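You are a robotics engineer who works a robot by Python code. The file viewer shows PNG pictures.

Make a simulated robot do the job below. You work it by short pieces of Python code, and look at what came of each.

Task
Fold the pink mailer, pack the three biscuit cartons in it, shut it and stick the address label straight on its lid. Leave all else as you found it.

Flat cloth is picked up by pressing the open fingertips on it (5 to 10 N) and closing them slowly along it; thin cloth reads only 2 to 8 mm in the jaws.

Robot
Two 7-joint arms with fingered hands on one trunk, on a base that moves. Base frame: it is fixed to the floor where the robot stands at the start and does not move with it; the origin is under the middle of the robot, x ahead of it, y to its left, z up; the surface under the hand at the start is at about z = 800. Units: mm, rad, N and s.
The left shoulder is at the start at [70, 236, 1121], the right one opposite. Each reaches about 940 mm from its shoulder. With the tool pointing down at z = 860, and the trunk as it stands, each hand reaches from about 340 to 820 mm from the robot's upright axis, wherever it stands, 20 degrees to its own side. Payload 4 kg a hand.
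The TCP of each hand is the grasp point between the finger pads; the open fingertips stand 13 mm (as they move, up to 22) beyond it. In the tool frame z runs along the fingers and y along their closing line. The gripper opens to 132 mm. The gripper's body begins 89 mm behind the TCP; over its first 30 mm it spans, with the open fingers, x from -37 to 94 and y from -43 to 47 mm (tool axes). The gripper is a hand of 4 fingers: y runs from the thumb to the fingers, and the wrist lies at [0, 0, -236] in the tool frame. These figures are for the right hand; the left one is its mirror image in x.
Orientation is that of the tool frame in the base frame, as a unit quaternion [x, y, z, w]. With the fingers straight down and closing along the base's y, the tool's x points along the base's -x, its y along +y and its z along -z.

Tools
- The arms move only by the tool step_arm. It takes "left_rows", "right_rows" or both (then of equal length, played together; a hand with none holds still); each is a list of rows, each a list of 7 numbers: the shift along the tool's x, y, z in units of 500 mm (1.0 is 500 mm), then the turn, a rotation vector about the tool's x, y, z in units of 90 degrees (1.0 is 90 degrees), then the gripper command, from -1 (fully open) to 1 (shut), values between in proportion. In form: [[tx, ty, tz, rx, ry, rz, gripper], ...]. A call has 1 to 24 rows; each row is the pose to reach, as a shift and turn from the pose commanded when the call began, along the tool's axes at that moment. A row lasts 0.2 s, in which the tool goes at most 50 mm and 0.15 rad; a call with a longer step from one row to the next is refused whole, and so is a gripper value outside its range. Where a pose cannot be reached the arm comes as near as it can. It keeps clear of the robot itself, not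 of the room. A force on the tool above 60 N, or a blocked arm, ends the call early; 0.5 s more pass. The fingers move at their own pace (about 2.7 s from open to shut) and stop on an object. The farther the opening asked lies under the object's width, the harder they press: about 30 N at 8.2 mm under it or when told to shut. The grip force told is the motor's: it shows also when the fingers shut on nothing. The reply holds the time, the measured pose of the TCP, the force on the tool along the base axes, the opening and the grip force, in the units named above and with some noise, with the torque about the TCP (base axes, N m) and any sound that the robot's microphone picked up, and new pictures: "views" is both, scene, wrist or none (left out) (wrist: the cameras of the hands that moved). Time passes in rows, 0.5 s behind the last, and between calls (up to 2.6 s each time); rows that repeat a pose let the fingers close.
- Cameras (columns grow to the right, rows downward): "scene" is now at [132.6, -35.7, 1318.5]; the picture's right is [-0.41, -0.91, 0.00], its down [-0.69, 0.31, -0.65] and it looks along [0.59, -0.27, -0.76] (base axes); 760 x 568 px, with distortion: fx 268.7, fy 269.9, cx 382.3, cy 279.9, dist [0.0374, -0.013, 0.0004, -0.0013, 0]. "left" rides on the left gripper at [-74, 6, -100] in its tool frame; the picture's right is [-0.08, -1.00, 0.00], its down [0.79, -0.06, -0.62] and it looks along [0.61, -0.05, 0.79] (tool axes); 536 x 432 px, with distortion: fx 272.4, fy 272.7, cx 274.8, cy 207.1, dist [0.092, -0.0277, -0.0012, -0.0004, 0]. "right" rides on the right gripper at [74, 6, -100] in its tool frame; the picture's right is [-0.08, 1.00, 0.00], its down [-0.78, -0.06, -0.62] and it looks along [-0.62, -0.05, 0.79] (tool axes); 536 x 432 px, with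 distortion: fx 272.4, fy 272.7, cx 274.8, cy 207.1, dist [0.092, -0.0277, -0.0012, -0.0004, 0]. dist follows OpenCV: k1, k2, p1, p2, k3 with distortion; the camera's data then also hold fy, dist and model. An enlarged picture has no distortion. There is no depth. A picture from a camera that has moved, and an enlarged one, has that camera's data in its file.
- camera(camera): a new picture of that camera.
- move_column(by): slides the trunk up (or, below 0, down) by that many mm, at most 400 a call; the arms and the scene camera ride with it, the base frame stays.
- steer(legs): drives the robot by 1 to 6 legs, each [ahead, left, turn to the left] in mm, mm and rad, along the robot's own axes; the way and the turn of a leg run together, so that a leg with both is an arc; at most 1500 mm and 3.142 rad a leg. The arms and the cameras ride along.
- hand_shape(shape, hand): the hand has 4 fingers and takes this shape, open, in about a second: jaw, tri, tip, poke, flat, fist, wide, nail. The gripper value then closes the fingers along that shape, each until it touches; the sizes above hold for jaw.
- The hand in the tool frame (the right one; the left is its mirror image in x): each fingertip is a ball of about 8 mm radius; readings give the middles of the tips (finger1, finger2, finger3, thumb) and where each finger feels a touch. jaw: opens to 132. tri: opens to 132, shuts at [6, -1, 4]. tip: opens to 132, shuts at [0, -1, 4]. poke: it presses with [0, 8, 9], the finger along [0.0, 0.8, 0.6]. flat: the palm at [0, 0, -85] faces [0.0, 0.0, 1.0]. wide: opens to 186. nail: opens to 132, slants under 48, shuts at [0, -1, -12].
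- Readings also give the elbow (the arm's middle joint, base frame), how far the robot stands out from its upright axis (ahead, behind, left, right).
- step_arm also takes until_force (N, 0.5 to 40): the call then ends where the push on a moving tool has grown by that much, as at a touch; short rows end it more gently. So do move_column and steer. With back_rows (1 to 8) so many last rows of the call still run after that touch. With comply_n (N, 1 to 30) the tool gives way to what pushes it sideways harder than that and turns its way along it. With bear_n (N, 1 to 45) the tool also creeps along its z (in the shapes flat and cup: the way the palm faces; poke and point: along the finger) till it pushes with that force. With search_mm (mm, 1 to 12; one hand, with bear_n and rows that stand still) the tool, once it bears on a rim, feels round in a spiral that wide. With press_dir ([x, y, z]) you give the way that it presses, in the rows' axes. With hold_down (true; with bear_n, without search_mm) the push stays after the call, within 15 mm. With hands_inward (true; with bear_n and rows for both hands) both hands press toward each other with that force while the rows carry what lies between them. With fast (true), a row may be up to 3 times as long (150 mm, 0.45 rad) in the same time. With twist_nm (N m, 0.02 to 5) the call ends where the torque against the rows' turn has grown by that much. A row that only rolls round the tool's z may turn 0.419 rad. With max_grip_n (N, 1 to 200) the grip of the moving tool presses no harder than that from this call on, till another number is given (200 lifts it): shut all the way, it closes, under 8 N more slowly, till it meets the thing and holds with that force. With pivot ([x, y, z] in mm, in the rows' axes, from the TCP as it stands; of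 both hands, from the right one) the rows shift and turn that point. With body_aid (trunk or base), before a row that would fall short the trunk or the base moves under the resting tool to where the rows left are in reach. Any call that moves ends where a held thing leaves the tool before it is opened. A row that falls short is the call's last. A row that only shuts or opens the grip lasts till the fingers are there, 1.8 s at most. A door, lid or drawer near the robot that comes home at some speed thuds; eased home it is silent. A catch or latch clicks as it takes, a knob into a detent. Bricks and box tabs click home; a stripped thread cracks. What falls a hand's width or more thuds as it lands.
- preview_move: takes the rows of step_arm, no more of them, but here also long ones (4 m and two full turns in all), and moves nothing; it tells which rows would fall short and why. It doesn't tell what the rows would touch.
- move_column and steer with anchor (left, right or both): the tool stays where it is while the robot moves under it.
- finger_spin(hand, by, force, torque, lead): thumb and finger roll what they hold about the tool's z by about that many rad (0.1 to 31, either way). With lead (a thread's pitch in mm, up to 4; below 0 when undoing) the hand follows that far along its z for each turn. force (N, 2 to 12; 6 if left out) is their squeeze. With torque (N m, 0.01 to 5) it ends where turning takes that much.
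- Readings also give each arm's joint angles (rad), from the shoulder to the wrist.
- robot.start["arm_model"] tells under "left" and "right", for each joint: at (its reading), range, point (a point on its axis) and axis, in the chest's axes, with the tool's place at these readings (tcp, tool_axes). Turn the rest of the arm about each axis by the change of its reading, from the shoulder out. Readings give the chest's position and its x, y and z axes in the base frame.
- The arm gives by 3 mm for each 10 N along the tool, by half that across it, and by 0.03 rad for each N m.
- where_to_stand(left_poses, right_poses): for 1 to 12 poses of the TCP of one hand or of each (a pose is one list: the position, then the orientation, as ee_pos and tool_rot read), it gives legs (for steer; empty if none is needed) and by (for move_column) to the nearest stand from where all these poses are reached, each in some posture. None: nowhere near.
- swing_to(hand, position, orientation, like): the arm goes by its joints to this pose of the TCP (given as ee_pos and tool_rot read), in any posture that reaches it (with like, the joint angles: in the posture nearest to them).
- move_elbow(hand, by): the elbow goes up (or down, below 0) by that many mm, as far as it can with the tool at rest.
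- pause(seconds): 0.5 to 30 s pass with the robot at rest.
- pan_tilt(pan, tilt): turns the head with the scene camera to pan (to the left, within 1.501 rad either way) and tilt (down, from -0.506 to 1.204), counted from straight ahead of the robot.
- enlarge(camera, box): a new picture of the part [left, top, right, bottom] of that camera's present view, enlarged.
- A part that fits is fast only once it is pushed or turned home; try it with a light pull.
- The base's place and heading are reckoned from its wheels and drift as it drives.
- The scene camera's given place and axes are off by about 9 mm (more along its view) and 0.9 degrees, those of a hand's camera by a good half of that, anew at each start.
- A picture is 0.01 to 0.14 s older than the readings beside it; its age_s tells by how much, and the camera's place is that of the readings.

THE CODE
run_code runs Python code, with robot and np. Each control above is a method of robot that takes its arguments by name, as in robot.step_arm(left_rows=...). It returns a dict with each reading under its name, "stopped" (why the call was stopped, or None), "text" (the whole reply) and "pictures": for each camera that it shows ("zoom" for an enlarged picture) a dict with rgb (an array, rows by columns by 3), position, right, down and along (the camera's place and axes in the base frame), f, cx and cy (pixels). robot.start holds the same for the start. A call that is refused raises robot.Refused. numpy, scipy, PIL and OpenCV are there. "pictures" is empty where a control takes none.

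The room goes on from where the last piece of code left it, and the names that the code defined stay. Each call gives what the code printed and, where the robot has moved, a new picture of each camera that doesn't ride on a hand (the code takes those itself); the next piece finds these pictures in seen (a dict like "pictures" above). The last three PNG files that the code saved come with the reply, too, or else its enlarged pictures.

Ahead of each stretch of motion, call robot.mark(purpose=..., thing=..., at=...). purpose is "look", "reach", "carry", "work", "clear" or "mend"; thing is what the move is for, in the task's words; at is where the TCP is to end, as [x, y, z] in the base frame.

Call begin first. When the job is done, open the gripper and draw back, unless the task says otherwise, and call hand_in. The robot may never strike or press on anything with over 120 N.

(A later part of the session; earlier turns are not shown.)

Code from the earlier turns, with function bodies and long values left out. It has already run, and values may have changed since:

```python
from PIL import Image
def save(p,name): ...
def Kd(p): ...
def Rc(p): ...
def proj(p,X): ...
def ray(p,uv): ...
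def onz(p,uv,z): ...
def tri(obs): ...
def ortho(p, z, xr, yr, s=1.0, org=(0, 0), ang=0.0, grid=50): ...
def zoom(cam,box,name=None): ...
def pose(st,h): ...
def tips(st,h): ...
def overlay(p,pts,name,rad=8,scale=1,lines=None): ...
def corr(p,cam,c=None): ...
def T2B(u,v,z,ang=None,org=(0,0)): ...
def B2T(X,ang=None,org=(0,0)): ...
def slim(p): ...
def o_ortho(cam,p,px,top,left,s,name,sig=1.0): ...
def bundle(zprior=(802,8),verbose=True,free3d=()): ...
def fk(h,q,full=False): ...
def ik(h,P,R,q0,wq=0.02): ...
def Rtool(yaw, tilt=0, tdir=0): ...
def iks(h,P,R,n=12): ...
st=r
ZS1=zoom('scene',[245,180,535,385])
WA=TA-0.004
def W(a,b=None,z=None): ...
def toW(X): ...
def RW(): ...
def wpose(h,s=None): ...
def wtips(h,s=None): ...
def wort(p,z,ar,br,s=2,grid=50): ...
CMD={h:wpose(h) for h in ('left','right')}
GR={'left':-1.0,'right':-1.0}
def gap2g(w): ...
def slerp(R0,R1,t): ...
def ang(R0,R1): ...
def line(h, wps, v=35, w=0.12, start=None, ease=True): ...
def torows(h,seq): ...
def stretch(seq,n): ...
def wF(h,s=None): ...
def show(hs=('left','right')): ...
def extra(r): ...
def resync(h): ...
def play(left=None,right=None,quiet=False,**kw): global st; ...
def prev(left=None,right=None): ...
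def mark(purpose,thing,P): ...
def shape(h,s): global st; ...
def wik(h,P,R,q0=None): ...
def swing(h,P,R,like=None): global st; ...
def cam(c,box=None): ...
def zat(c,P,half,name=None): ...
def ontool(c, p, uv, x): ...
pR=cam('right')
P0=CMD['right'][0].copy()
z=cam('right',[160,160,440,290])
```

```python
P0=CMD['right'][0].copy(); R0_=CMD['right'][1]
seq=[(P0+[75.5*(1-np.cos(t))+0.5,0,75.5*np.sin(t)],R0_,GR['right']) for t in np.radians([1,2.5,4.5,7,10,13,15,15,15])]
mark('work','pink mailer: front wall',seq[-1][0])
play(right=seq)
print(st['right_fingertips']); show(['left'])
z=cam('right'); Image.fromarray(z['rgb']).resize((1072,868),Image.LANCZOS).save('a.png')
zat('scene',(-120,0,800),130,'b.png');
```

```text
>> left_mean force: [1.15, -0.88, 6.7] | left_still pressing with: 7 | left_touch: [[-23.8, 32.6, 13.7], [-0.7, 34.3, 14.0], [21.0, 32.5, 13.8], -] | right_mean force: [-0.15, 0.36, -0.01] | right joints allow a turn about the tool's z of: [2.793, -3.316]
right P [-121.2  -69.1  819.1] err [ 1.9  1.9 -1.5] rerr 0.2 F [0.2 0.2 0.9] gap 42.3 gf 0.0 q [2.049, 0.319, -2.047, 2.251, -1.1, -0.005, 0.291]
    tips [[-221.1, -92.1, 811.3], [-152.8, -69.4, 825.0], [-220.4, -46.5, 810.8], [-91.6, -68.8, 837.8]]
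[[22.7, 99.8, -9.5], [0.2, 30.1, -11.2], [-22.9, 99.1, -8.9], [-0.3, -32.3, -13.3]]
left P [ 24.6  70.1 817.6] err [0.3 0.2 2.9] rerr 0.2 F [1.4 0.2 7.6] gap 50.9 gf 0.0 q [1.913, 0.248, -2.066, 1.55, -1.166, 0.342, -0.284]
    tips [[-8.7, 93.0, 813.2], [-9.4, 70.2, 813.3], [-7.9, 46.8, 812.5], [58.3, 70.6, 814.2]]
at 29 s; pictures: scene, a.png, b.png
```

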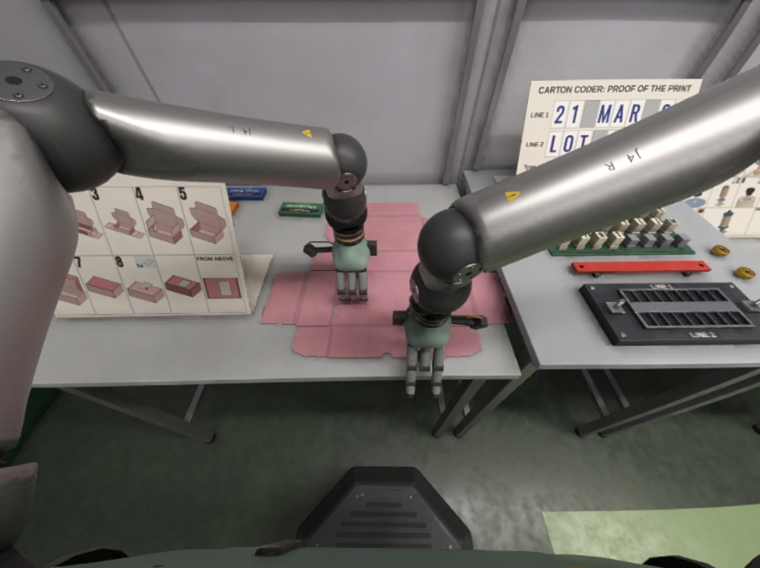

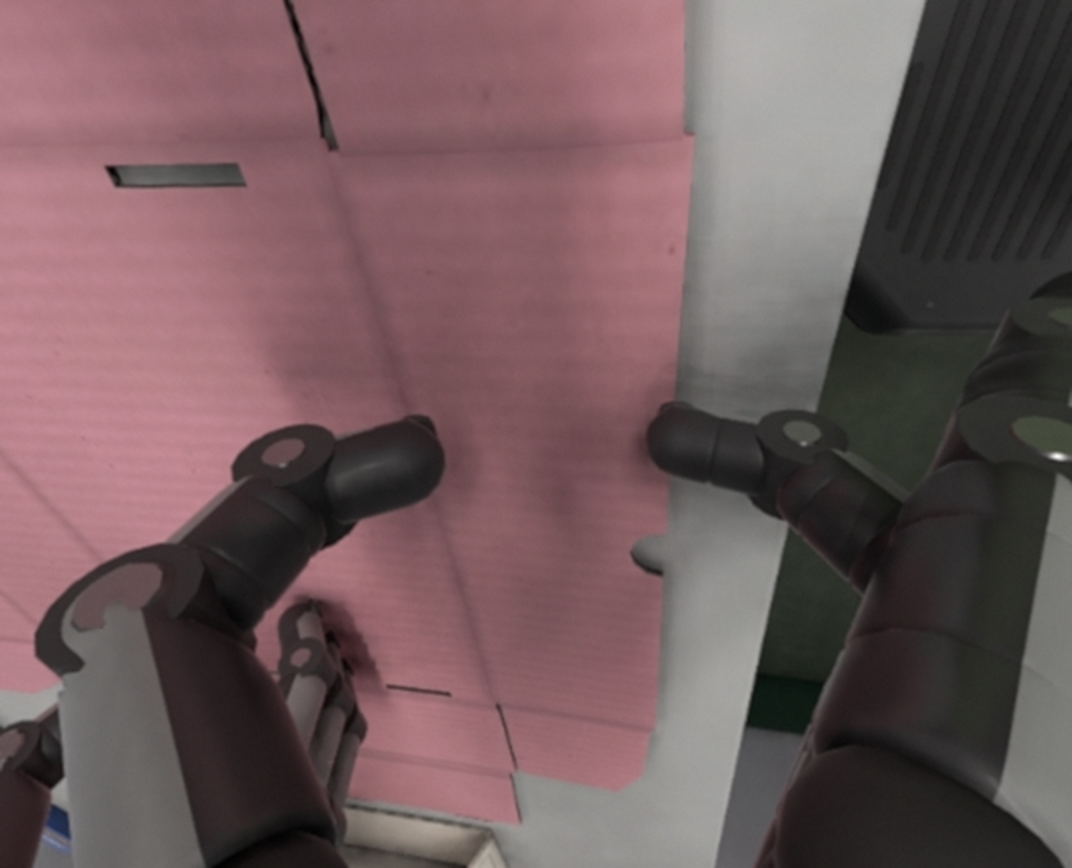

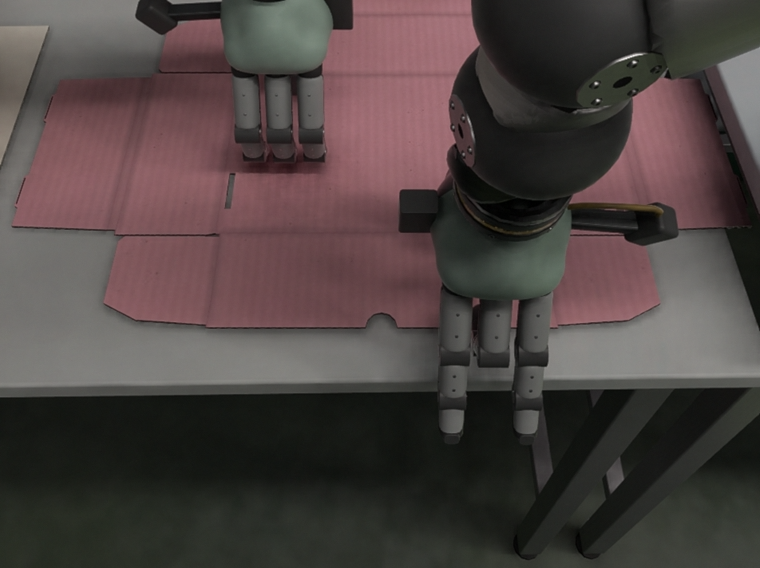

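```python
pS=zat('scene',(-120,0,800),110); pR=cam('right')
wort(pS,802.5,(-200,-20),(-220,220),s=3).save('a.png')
wort(pR,802.5,(-200,-20),(-220,220),s=3).save('b.png')
wort(corr(ZS1,'scene'),802.5,(-200,-20),(-220,220),s=3).save('c.png')
```

```text
at 29 s; pictures: a.png, b.png, c.png
```

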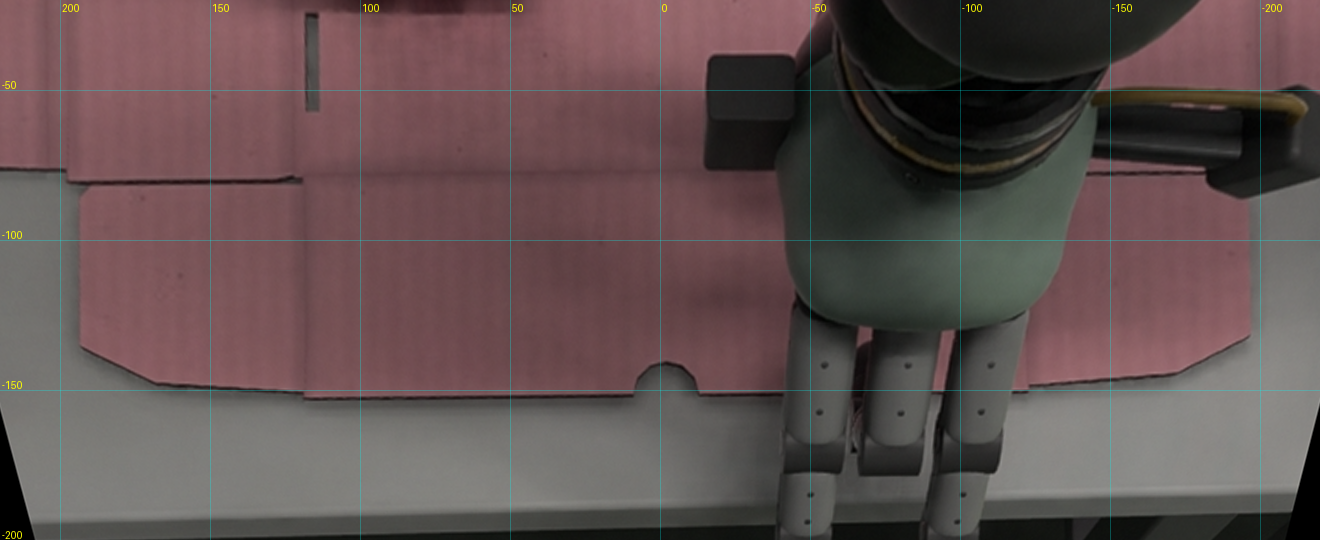

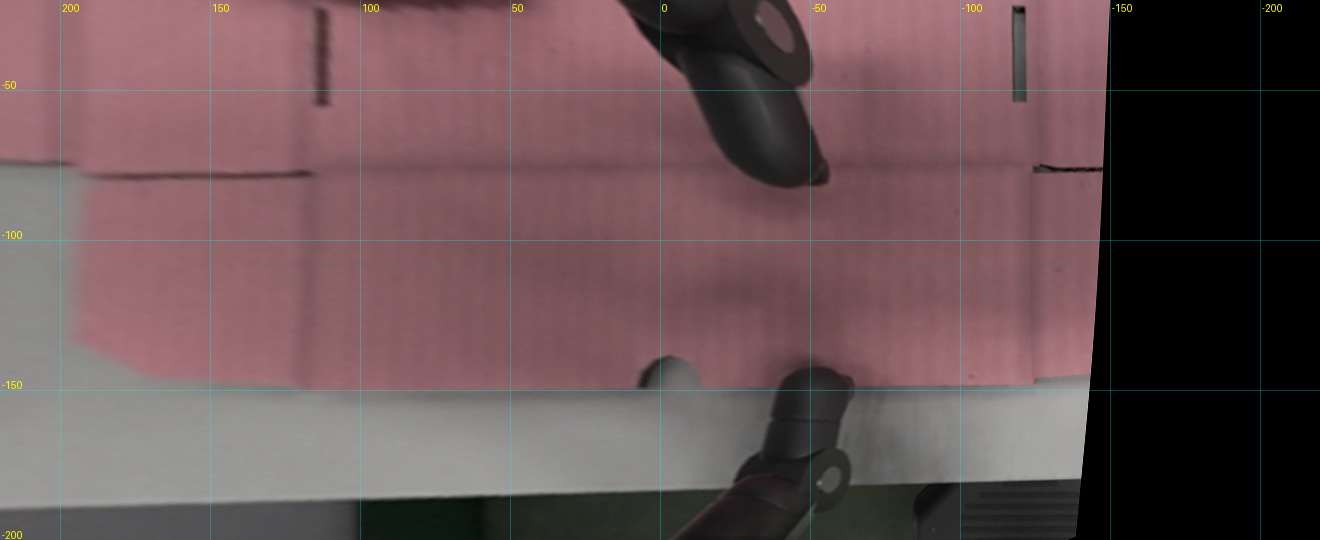

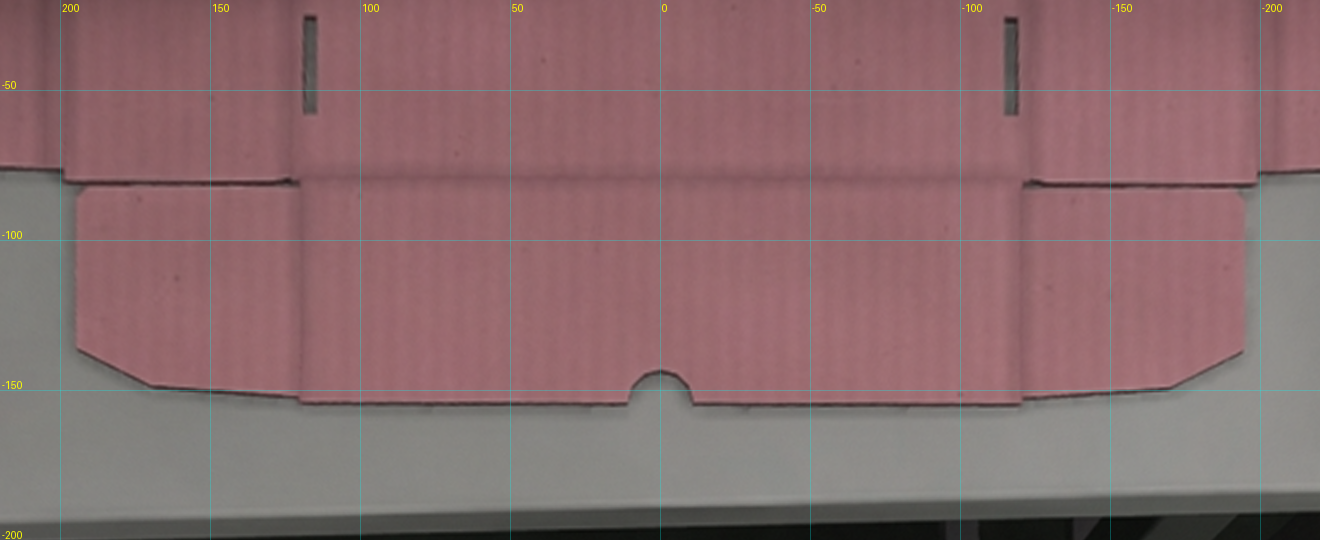

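```python
def big(p,name,s=2): Image.fromarray(p['rgb']).resize((int(p['rgb'].shape[1]*s),int(p['rgb'].shape[0]*s)),Image.LANCZOS).save(name)
def gam(p,g=0.6):
    q=dict(p); q['rgb']=(255*(p['rgb']/255.)**g).astype(np.uint8); return q
z1=cam('right',[120,290,210,390]); big(gam(z1),'a.png')
z2=cam('right',[310,175,420,255]); big(gam(z2),'b.png')
z3=cam('left',[320,150,430,240]); big(gam(z3),'c.png')
```

```text
at 29 s; pictures: a.png, b.png, c.png
```

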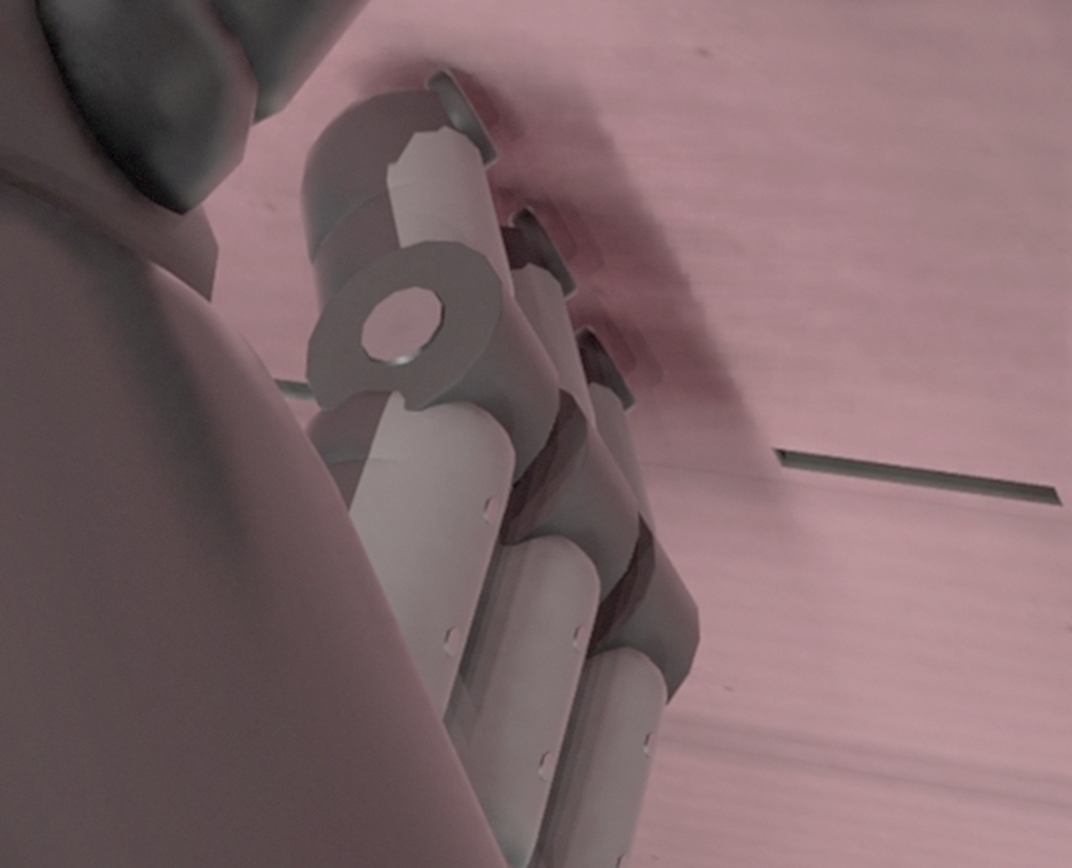

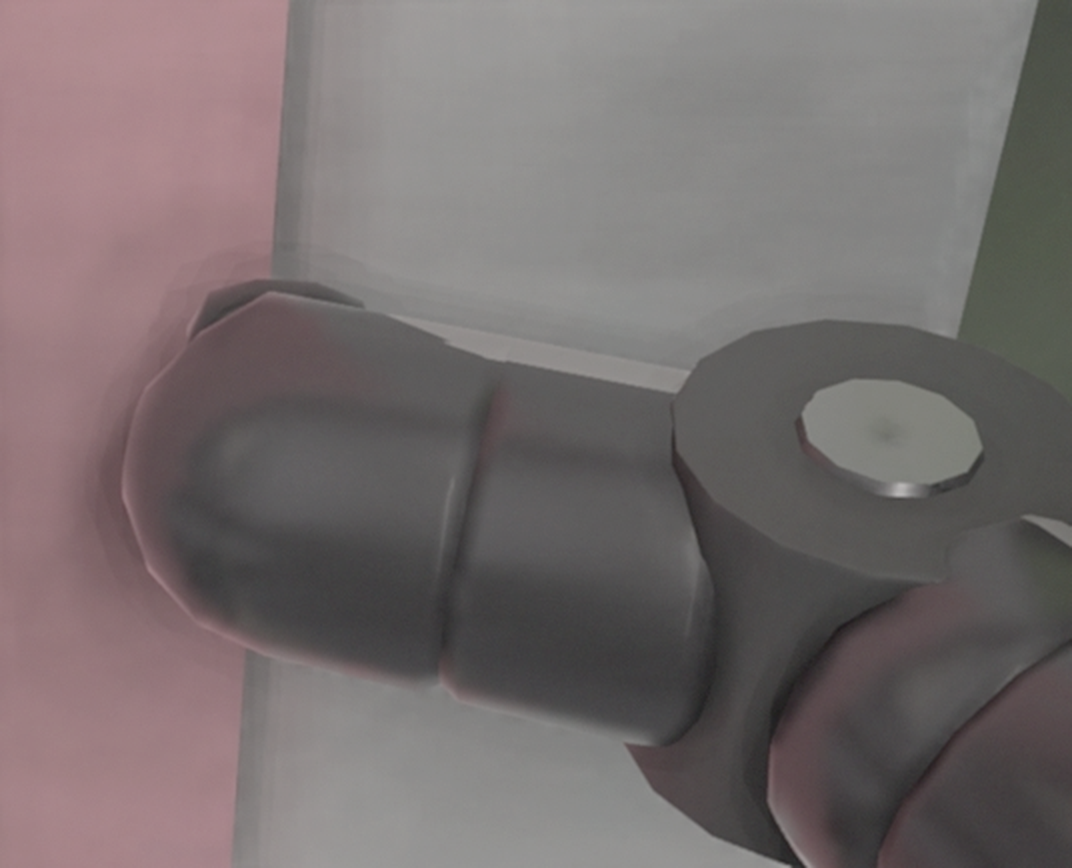

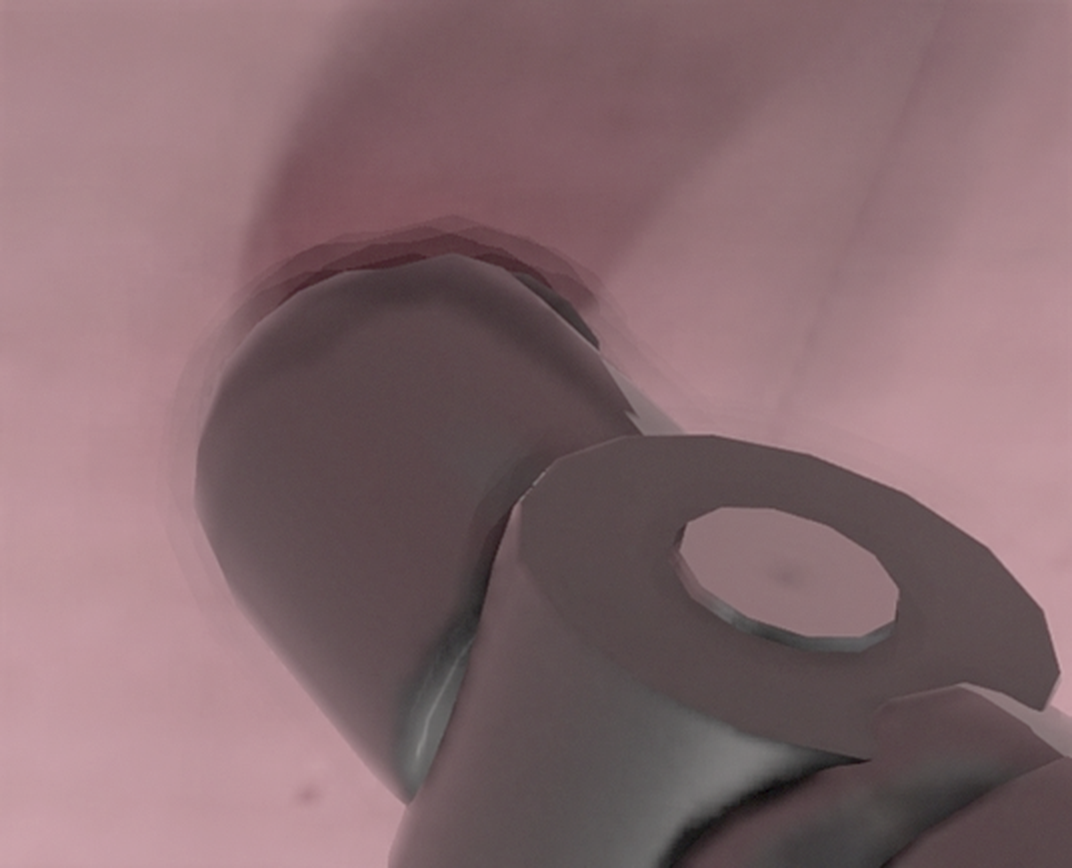

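```python
def at_tip(tipW,R,tool): return np.array(tipW,float)-R@np.array(tool,float)
THN=np.array([0,-32,-12.5])   # thumb ball, nail shape, opening 44
Rr=Rtool(80,25,80)
Pw=at_tip((95,-205,880),Rr,THN)
print(Pw, wik('right',Pw+[120,0,0],Rr), wik('left',(-194+120,45,815),Rtool(-90,15,0)))
Lp=line('left',[((26,68,835),None,gap2g(60)),((75,45,850),Rtool(-90),-1)],w=0.12)
Rp=line('right',[((-110,-80,850),),(Pw+[120,0,0],Rr)],w=0.12)
print(len(Lp),len(Rp)); prev(left=Lp,right=Rp)
```

```text
[ 101.  -171.2  882.2] (array([ 1.8,  0.2, -2.4,  0.6, -0.8,  1.1,  1. ]), np.float64(0.018242184038179482), np.float64(0.20702676479491444), array([-125.6, -280.1, 1176.2])) (array([ 2. ,  0.2, -2.1,  2.1, -1.1, -0.1,  1.8]), np.float64(0.0033209612249630654), np.float64(0.36698713256078497), array([-150.5,  292.1, 1254. ]))
17 20
every row is in reach
left fingertips at the last pose, as now bent (base frame): [[442.0, -411.0, 844.0], [463.0, -420.0, 844.0], [485.0, -427.0, 844.0], [487.0, -356.0, 847.0]]
right fingertips at the last pose, as now bent (base frame): [[561.0, -557.0, 933.0], [548.0, -623.0, 906.0], [600.0, -580.0, 933.0], [519.0, -672.0, 881.0]]
at 29 s; pictures: scene
```

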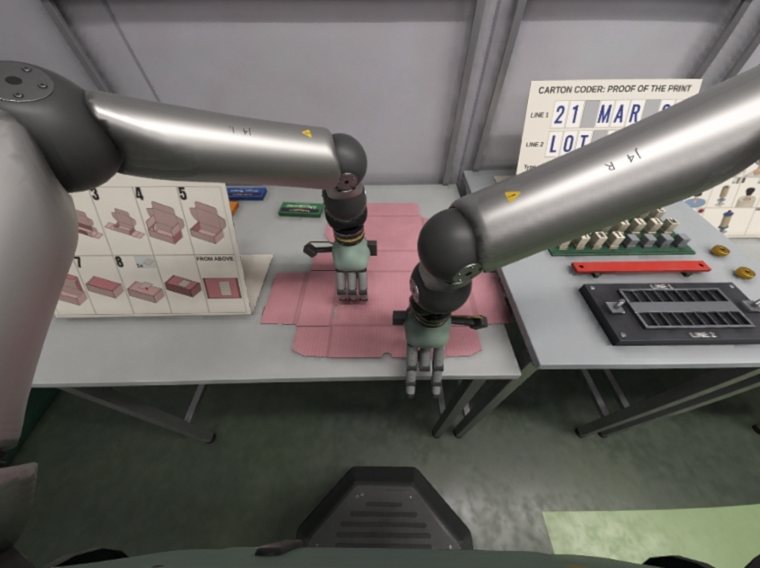

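```python
def steer(legs,**kw):
    global st
    old={h:wpose(h) for h in CMD}
    st=robot.steer(legs=legs,**kw); extra(st)
    for h in CMD:
        P,R=wpose(h); dR=R@old[h][1].T
        CMD[h]=(P+dR@(CMD[h][0]-old[h][0]),dR@CMD[h][1])
    print('robot',toW(np.r_[st['robot x, y, heading'][:2],0]),st['robot x, y, heading'][2]-WA,st['stopped'])
mark('reach','pink mailer: new grip, to draw it over the table edge',(-45,45,850))
Lp=line('left',[((26,68,835),None,gap2g(60)),((55,45,845),Rtool(-90),-1)],w=0.12)
Rp=line('right',[((-110,-80,850),),(Pw+[100,0,0],Rr)],w=0.12)
play(left=Lp,right=Rp)
steer([[-100,0,0]]); show()
pS=zat('scene',(50,0,800),170)
wort(pS,802.5,(-220,400),(-320,320)).save('a.png')
wort(cam('left'),802.5,(-220,400),(-320,320)).save('b.png')
wort(cam('right'),802.5,(-220,400),(-320,320)).save('c.png')
```

```text
>> left joints allow a turn about the tool's z of: [4.538, -1.745] | right joints allow a turn about the tool's z of: [2.618, -4.363]
left P [ 53.1  44.6 844.5] err [-1.9 -0.4 -0.5] rerr 0.5 F [0.4 0.3 1.2] gap 131.8 gf 0.0 q [1.916, 0.143, -2.032, 1.365, -1.244, 0.41, 1.213]
    tips [[29.9, -30.6, 838.1], [53.3, -29.2, 838.9], [76.8, -28.9, 838.9], [52.8, 120.8, 841.4]]
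right P [ 202.  -170.8  882.4] err [1.  0.5 0.2] rerr 0.4 F [-0.5 -0.3  0. ] gap 42.3 gf 0.0 q [1.789, 0.286, -2.065, 0.684, -1.134, 0.81, 0.742]
    tips [[194.2, -81.5, 932.7], [205.6, -148.4, 905.1], [239.1, -89.6, 931.9], [196.4, -205.2, 881.0]]
robot [-638.6    1.5    0. ] 0.0 None
left P [-48.9  44.8 843.4] err [-1.9 -0.4 -0.5] rerr 0.5 F [ 0.3  0.7 -0.3] gap 131.8 gf 0.0 q [1.916, 0.143, -2.032, 1.363, -1.243, 0.41, 1.211]
    tips [[-72.1, -30.4, 837.0], [-48.7, -29.0, 837.8], [-25.2, -28.7, 837.8], [-49.2, 121.0, 840.3]]
right P [  99.  -170.6  880.3] err [1.  0.5 0.2] rerr 0.4 F [ 0.1  1.1 -0.5] gap 42.3 gf 0.0 q [1.787, 0.288, -2.061, 0.688, -1.134, 0.806, 0.742]
    tips [[91.5, -81.3, 930.6], [102.7, -148.2, 903.0], [136.4, -89.4, 929.7], [93.4, -205.1, 878.9]]
at 36 s; pictures: scene, a.png, b.png, c.png
```

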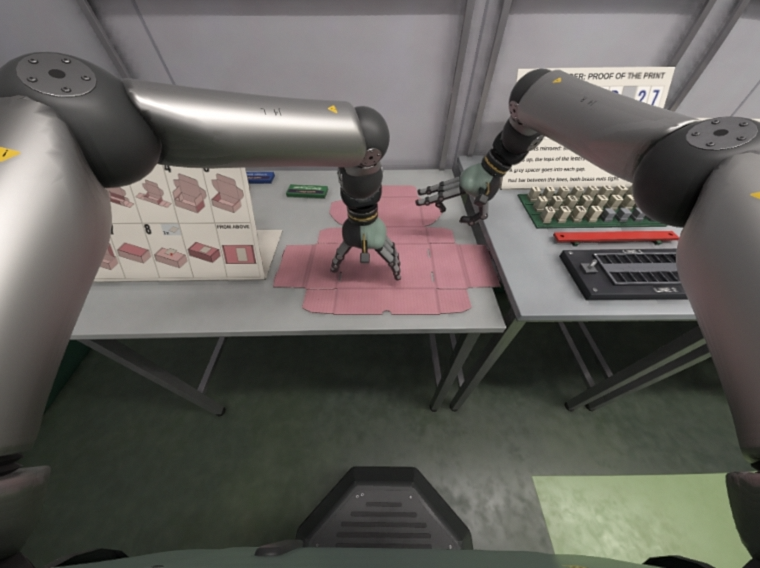

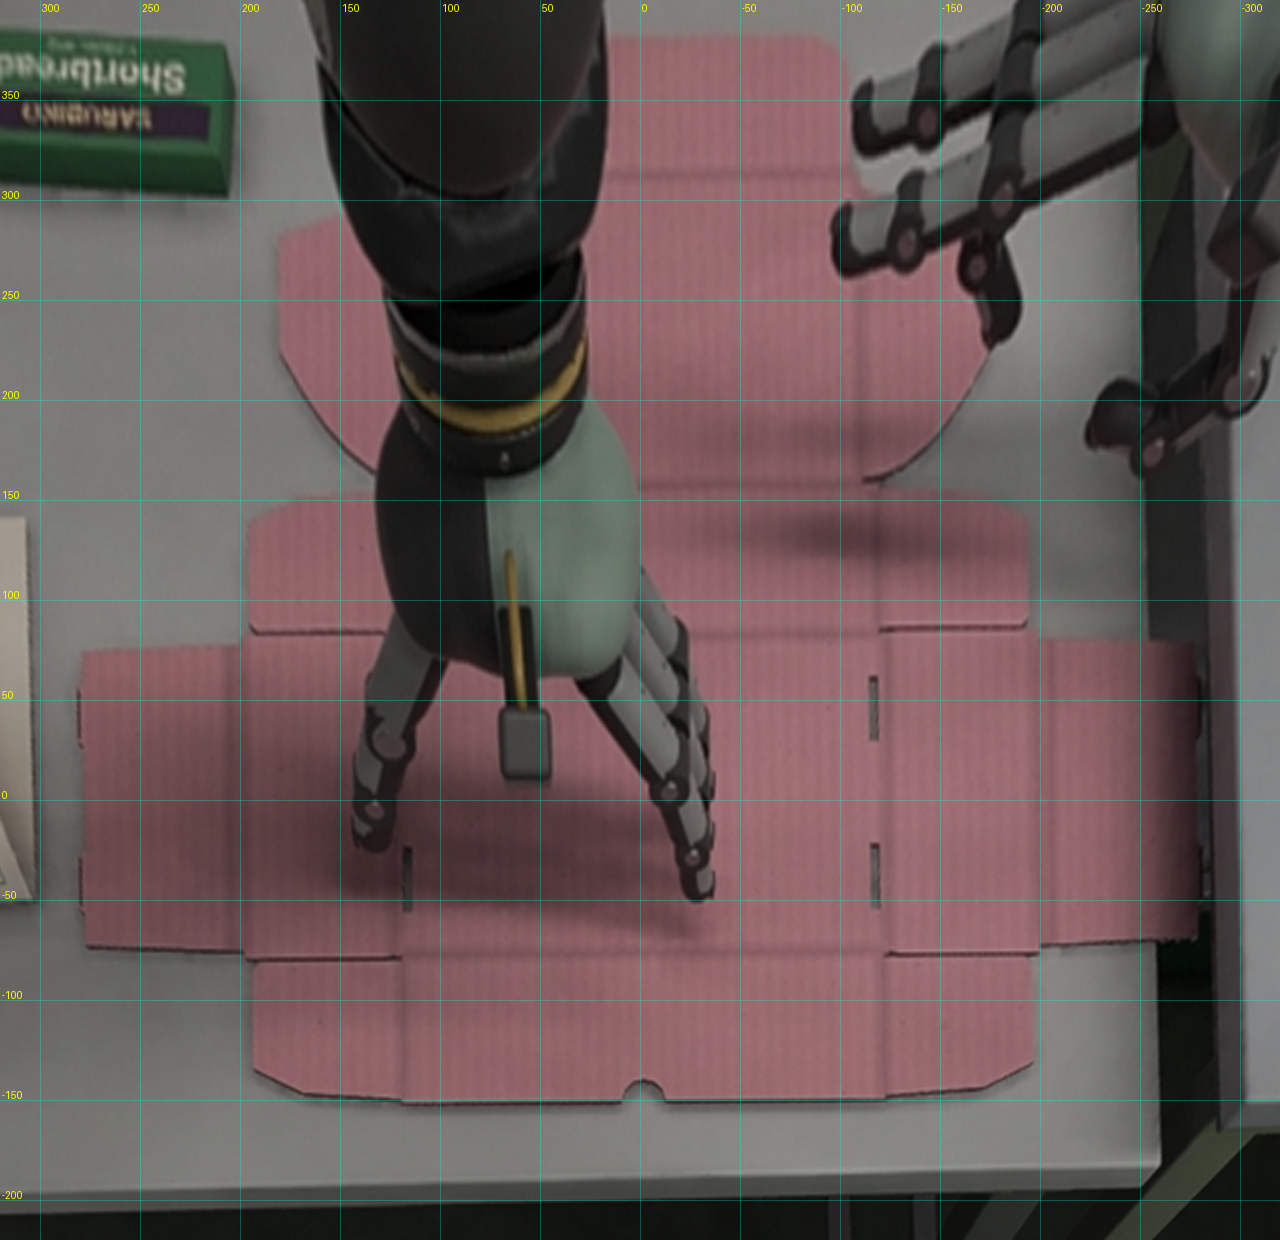

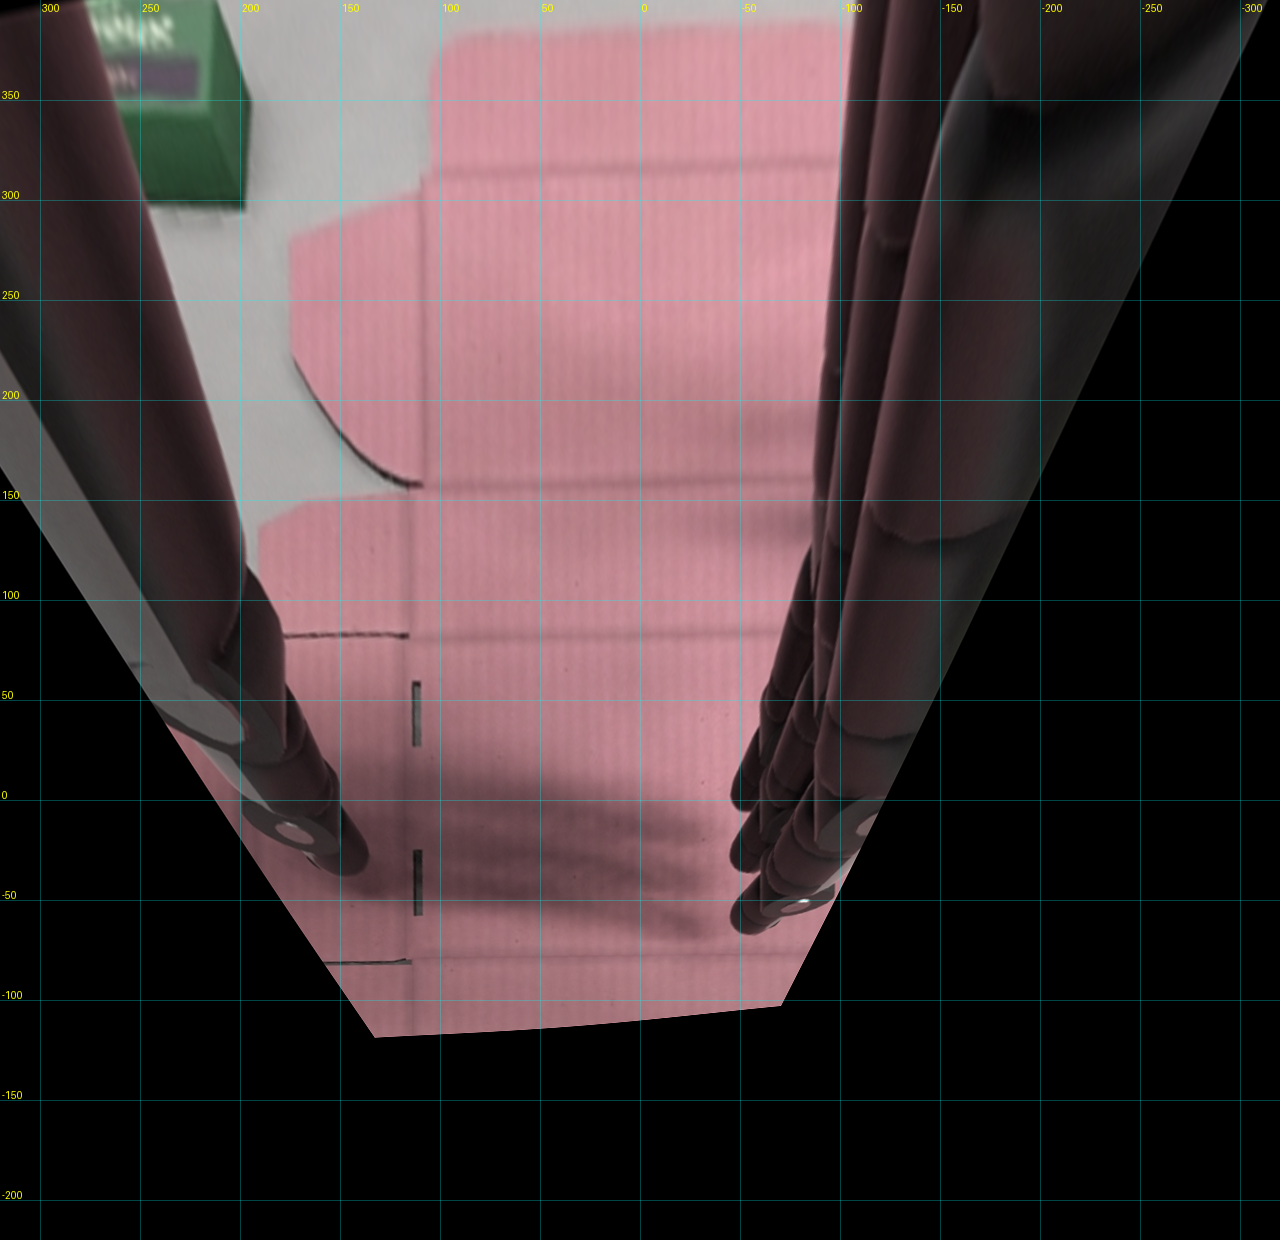

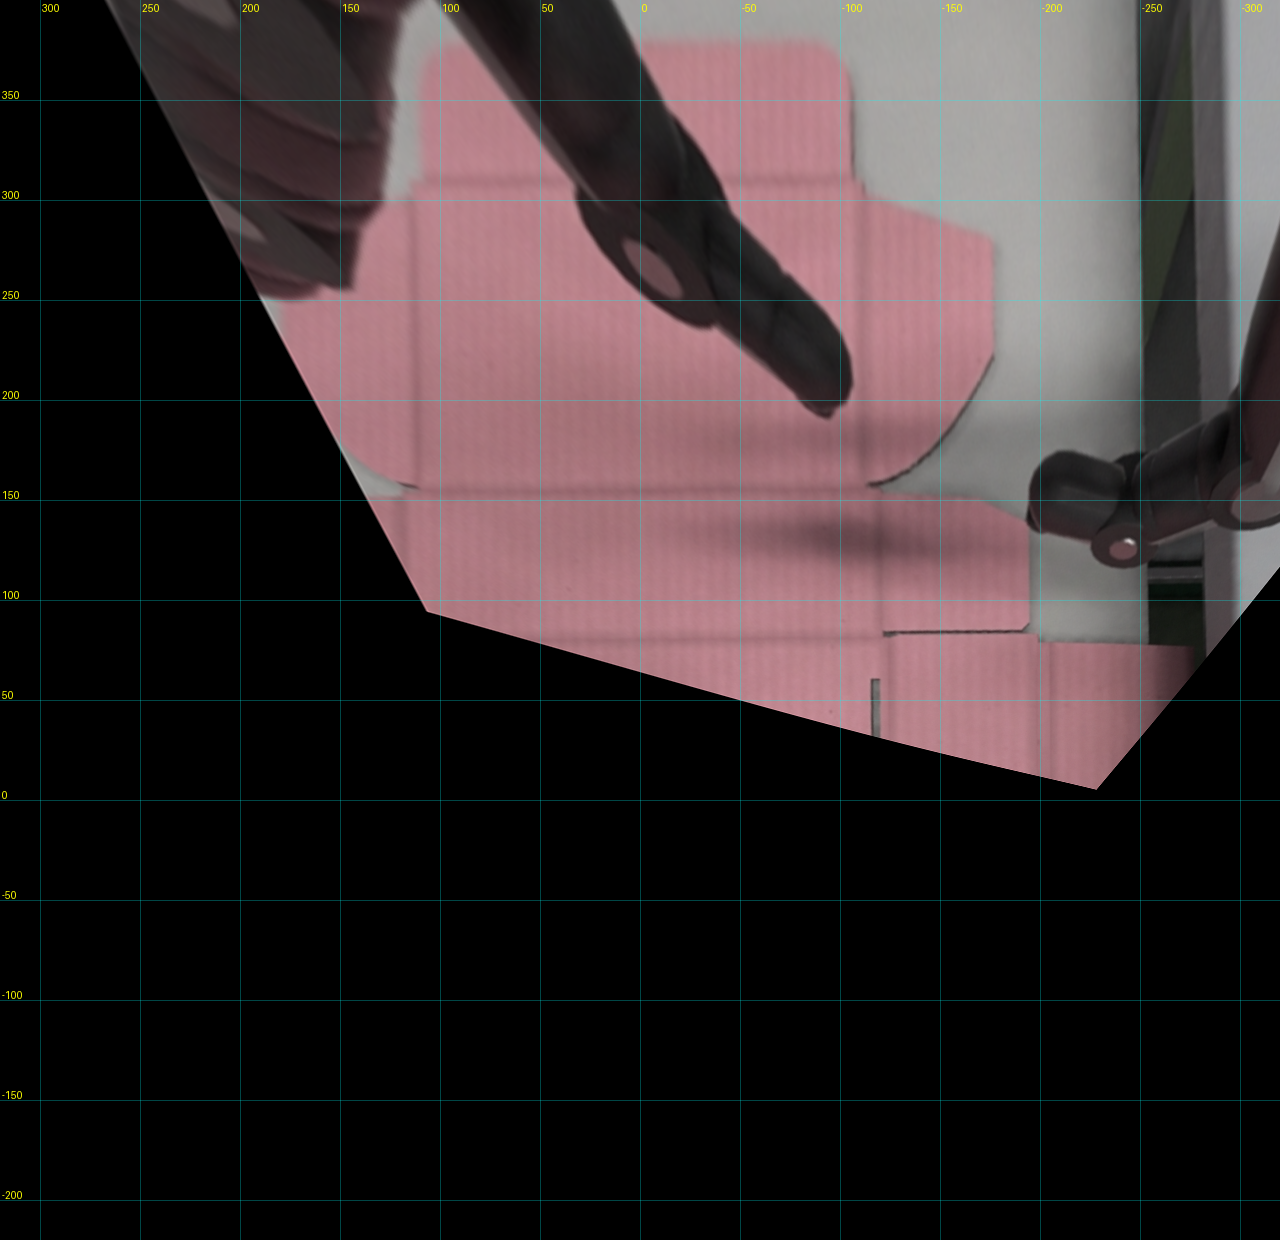

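```python
CMD['left']=wpose('left')
Rl=Rtool(-90,1.0,-90)
mark('reach','pink mailer: base',(-42,30,816))
play(left=line('left',[((-42,30,824),Rl)],v=12),quiet=True)
play(left=line('left',[((-42,30,810),)],v=3,ease=False),until_force=4)
P0=CMD['left'][0].copy()
Rl2=Rtool(-89.4,1.0,-90)
mark('carry','pink mailer',P0+[-152,10,0])
seq=[(P0+[0,0,-1.5],Rl,-1)]*2
seq+=line('left',[(P0+[-152,10,-1.5],Rl2)],v=11,start=seq[-1])
print(len(seq))
play(left=seq,bear_n=8)
pS=zat('scene',(-100,0,800),200)
wort(pS,802.5,(-340,280),(-320,320)).save('a.png')
```

```text
>> left joints allow a turn about the tool's z of: [4.538, -1.92]
  >> left_touch: [-, -, -, [0.5, -76.0, 12.3]] | left joints allow a turn about the tool's z of: [4.538, -1.92] | stopped in row 5 (left hand): the force on the tool changed by as much as was asked; the commanded pose now lies on the row's line, as far along as the tool got
STOPPED stopped in row 5 (left hand): the force on the tool changed by as much as was asked; the commanded pose now lies on the row's line, as far along as the tool got
left P [-42.6  29.6 815.2] err [-0.1  0.1  0.4] rerr 0.0 F [-0.5  0.4  1.4] gap 131.8 gf 0.0 q [1.854, 0.108, -2.04, 1.304, -1.203, 0.382, 1.197]
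    tips [[-66.5, -45.4, 810.2], [-43.1, -44.2, 811.0], [-19.6, -44.1, 811.1], [-42.1, 105.8, 810.6]]
19
  >> left_touch: [[-22.9, 73.6, 11.6], [-0.1, 74.0, 13.4], -, [-0.2, -76.3, 11.2]] | left joints allow a turn about the tool's z of: [4.887, -1.396]
left P [-193.5   38.4  814.2] err [ 0.5 -0.1  2.2] rerr 0.0 F [ 3.1 -0.5  7.3] gap 131.1 gf 0.0 q [1.85, 0.318, -1.876, 1.957, -1.258, 0.155, 1.634]
    tips [[-216.6, -36.9, 809.2], [-193.2, -35.4, 810.2], [-169.7, -35.1, 810.3], [-194.2, 114.3, 810.3]]
at 43 s; pictures: scene, a.png
```

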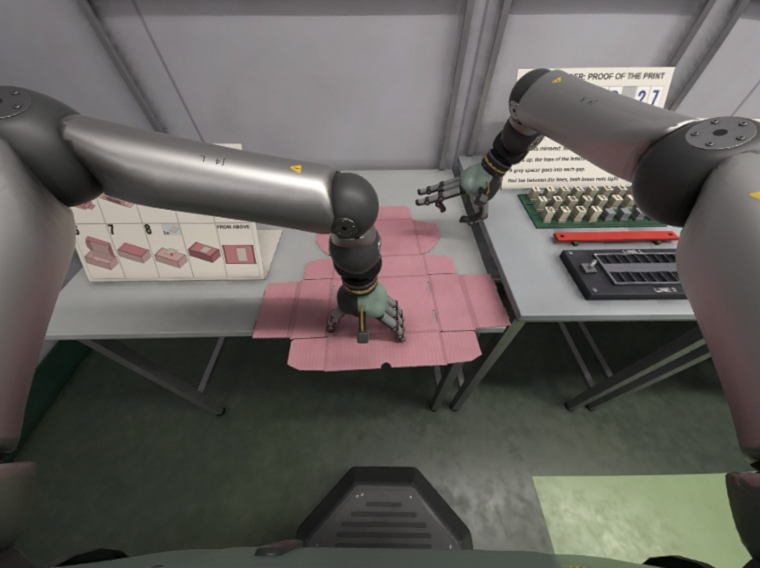

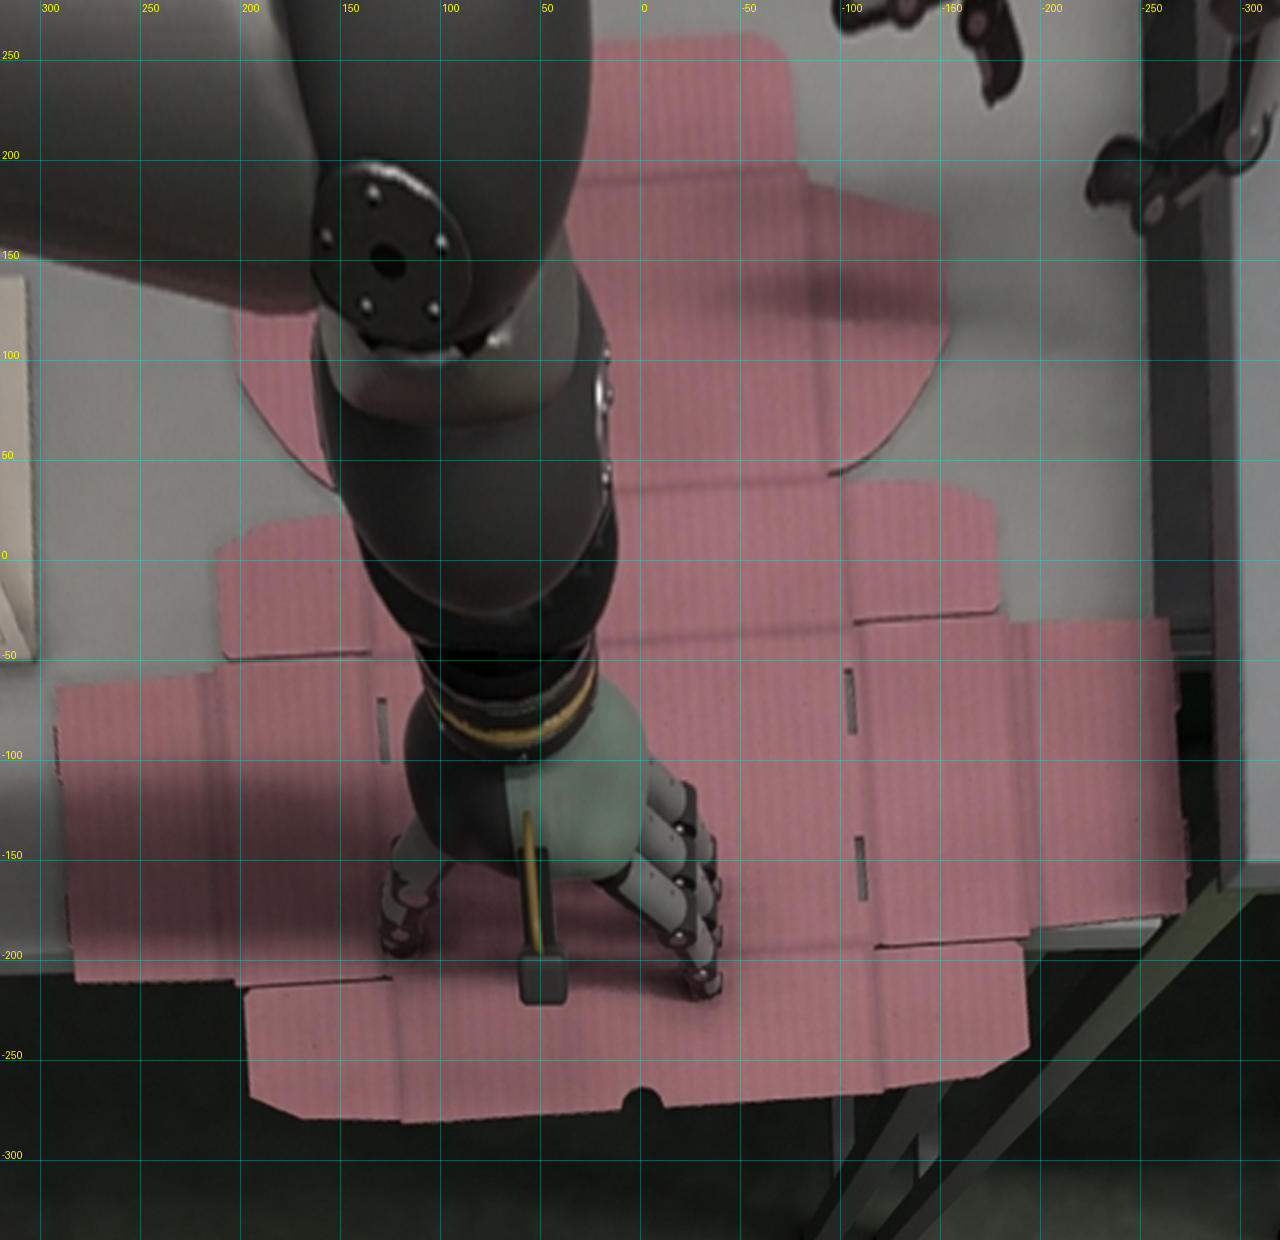

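```python
Rl=Rtool(-86.5,0.8,-90)
mark('mend','pink mailer: grip again after the slip',(-165,36.5,815))
play(left=line('left',[((-192,38,822),),((-168,36.5,823),Rl),((-165,36.5,818),)],v=10),quiet=True)
P0=np.array([-165,36.5,813.0])
seq=[(P0+[0,0,2],Rl,-1),(P0,Rl,-1),(P0,Rl,-1),(P0,Rl,-1)]
seq+=line('left',[((-195.5,38.3,813),Rtool(-88.9,0.8,-90))],v=3,start=seq[-1])
mark('carry','pink mailer',(-195.5,38.3,814))
play(left=seq,bear_n=11)
pS=zat('scene',(-100,0,800),200)
wort(pS,802.5,(-340,280),(-320,320)).save('a.png')
```

```text
>> left_touch: [-, -, -, [-0.3, -76.1, 13.2]] | left joints allow a turn about the tool's z of: [4.887, -1.396]
  >> left_touch: [-, [-0.3, 74.7, 12.4], -, [-0.9, -77.0, 11.6]] | left joints allow a turn about the tool's z of: [4.887, -1.396]
left P [-195.9   39.5  814.2] err [0.6 0.2 3.2] rerr 0.0 F [ 4.1  0.9 10.5] gap 130.3 gf 0.0 q [1.888, 0.305, -1.918, 1.967, -1.213, 0.178, 1.662]
    tips [[-217.9, -36.2, 809.4], [-194.3, -36.1, 810.4], [-171.0, -33.7, 810.1], [-197.2, 114.7, 810.7]]
at 48 s; pictures: scene, a.png
```

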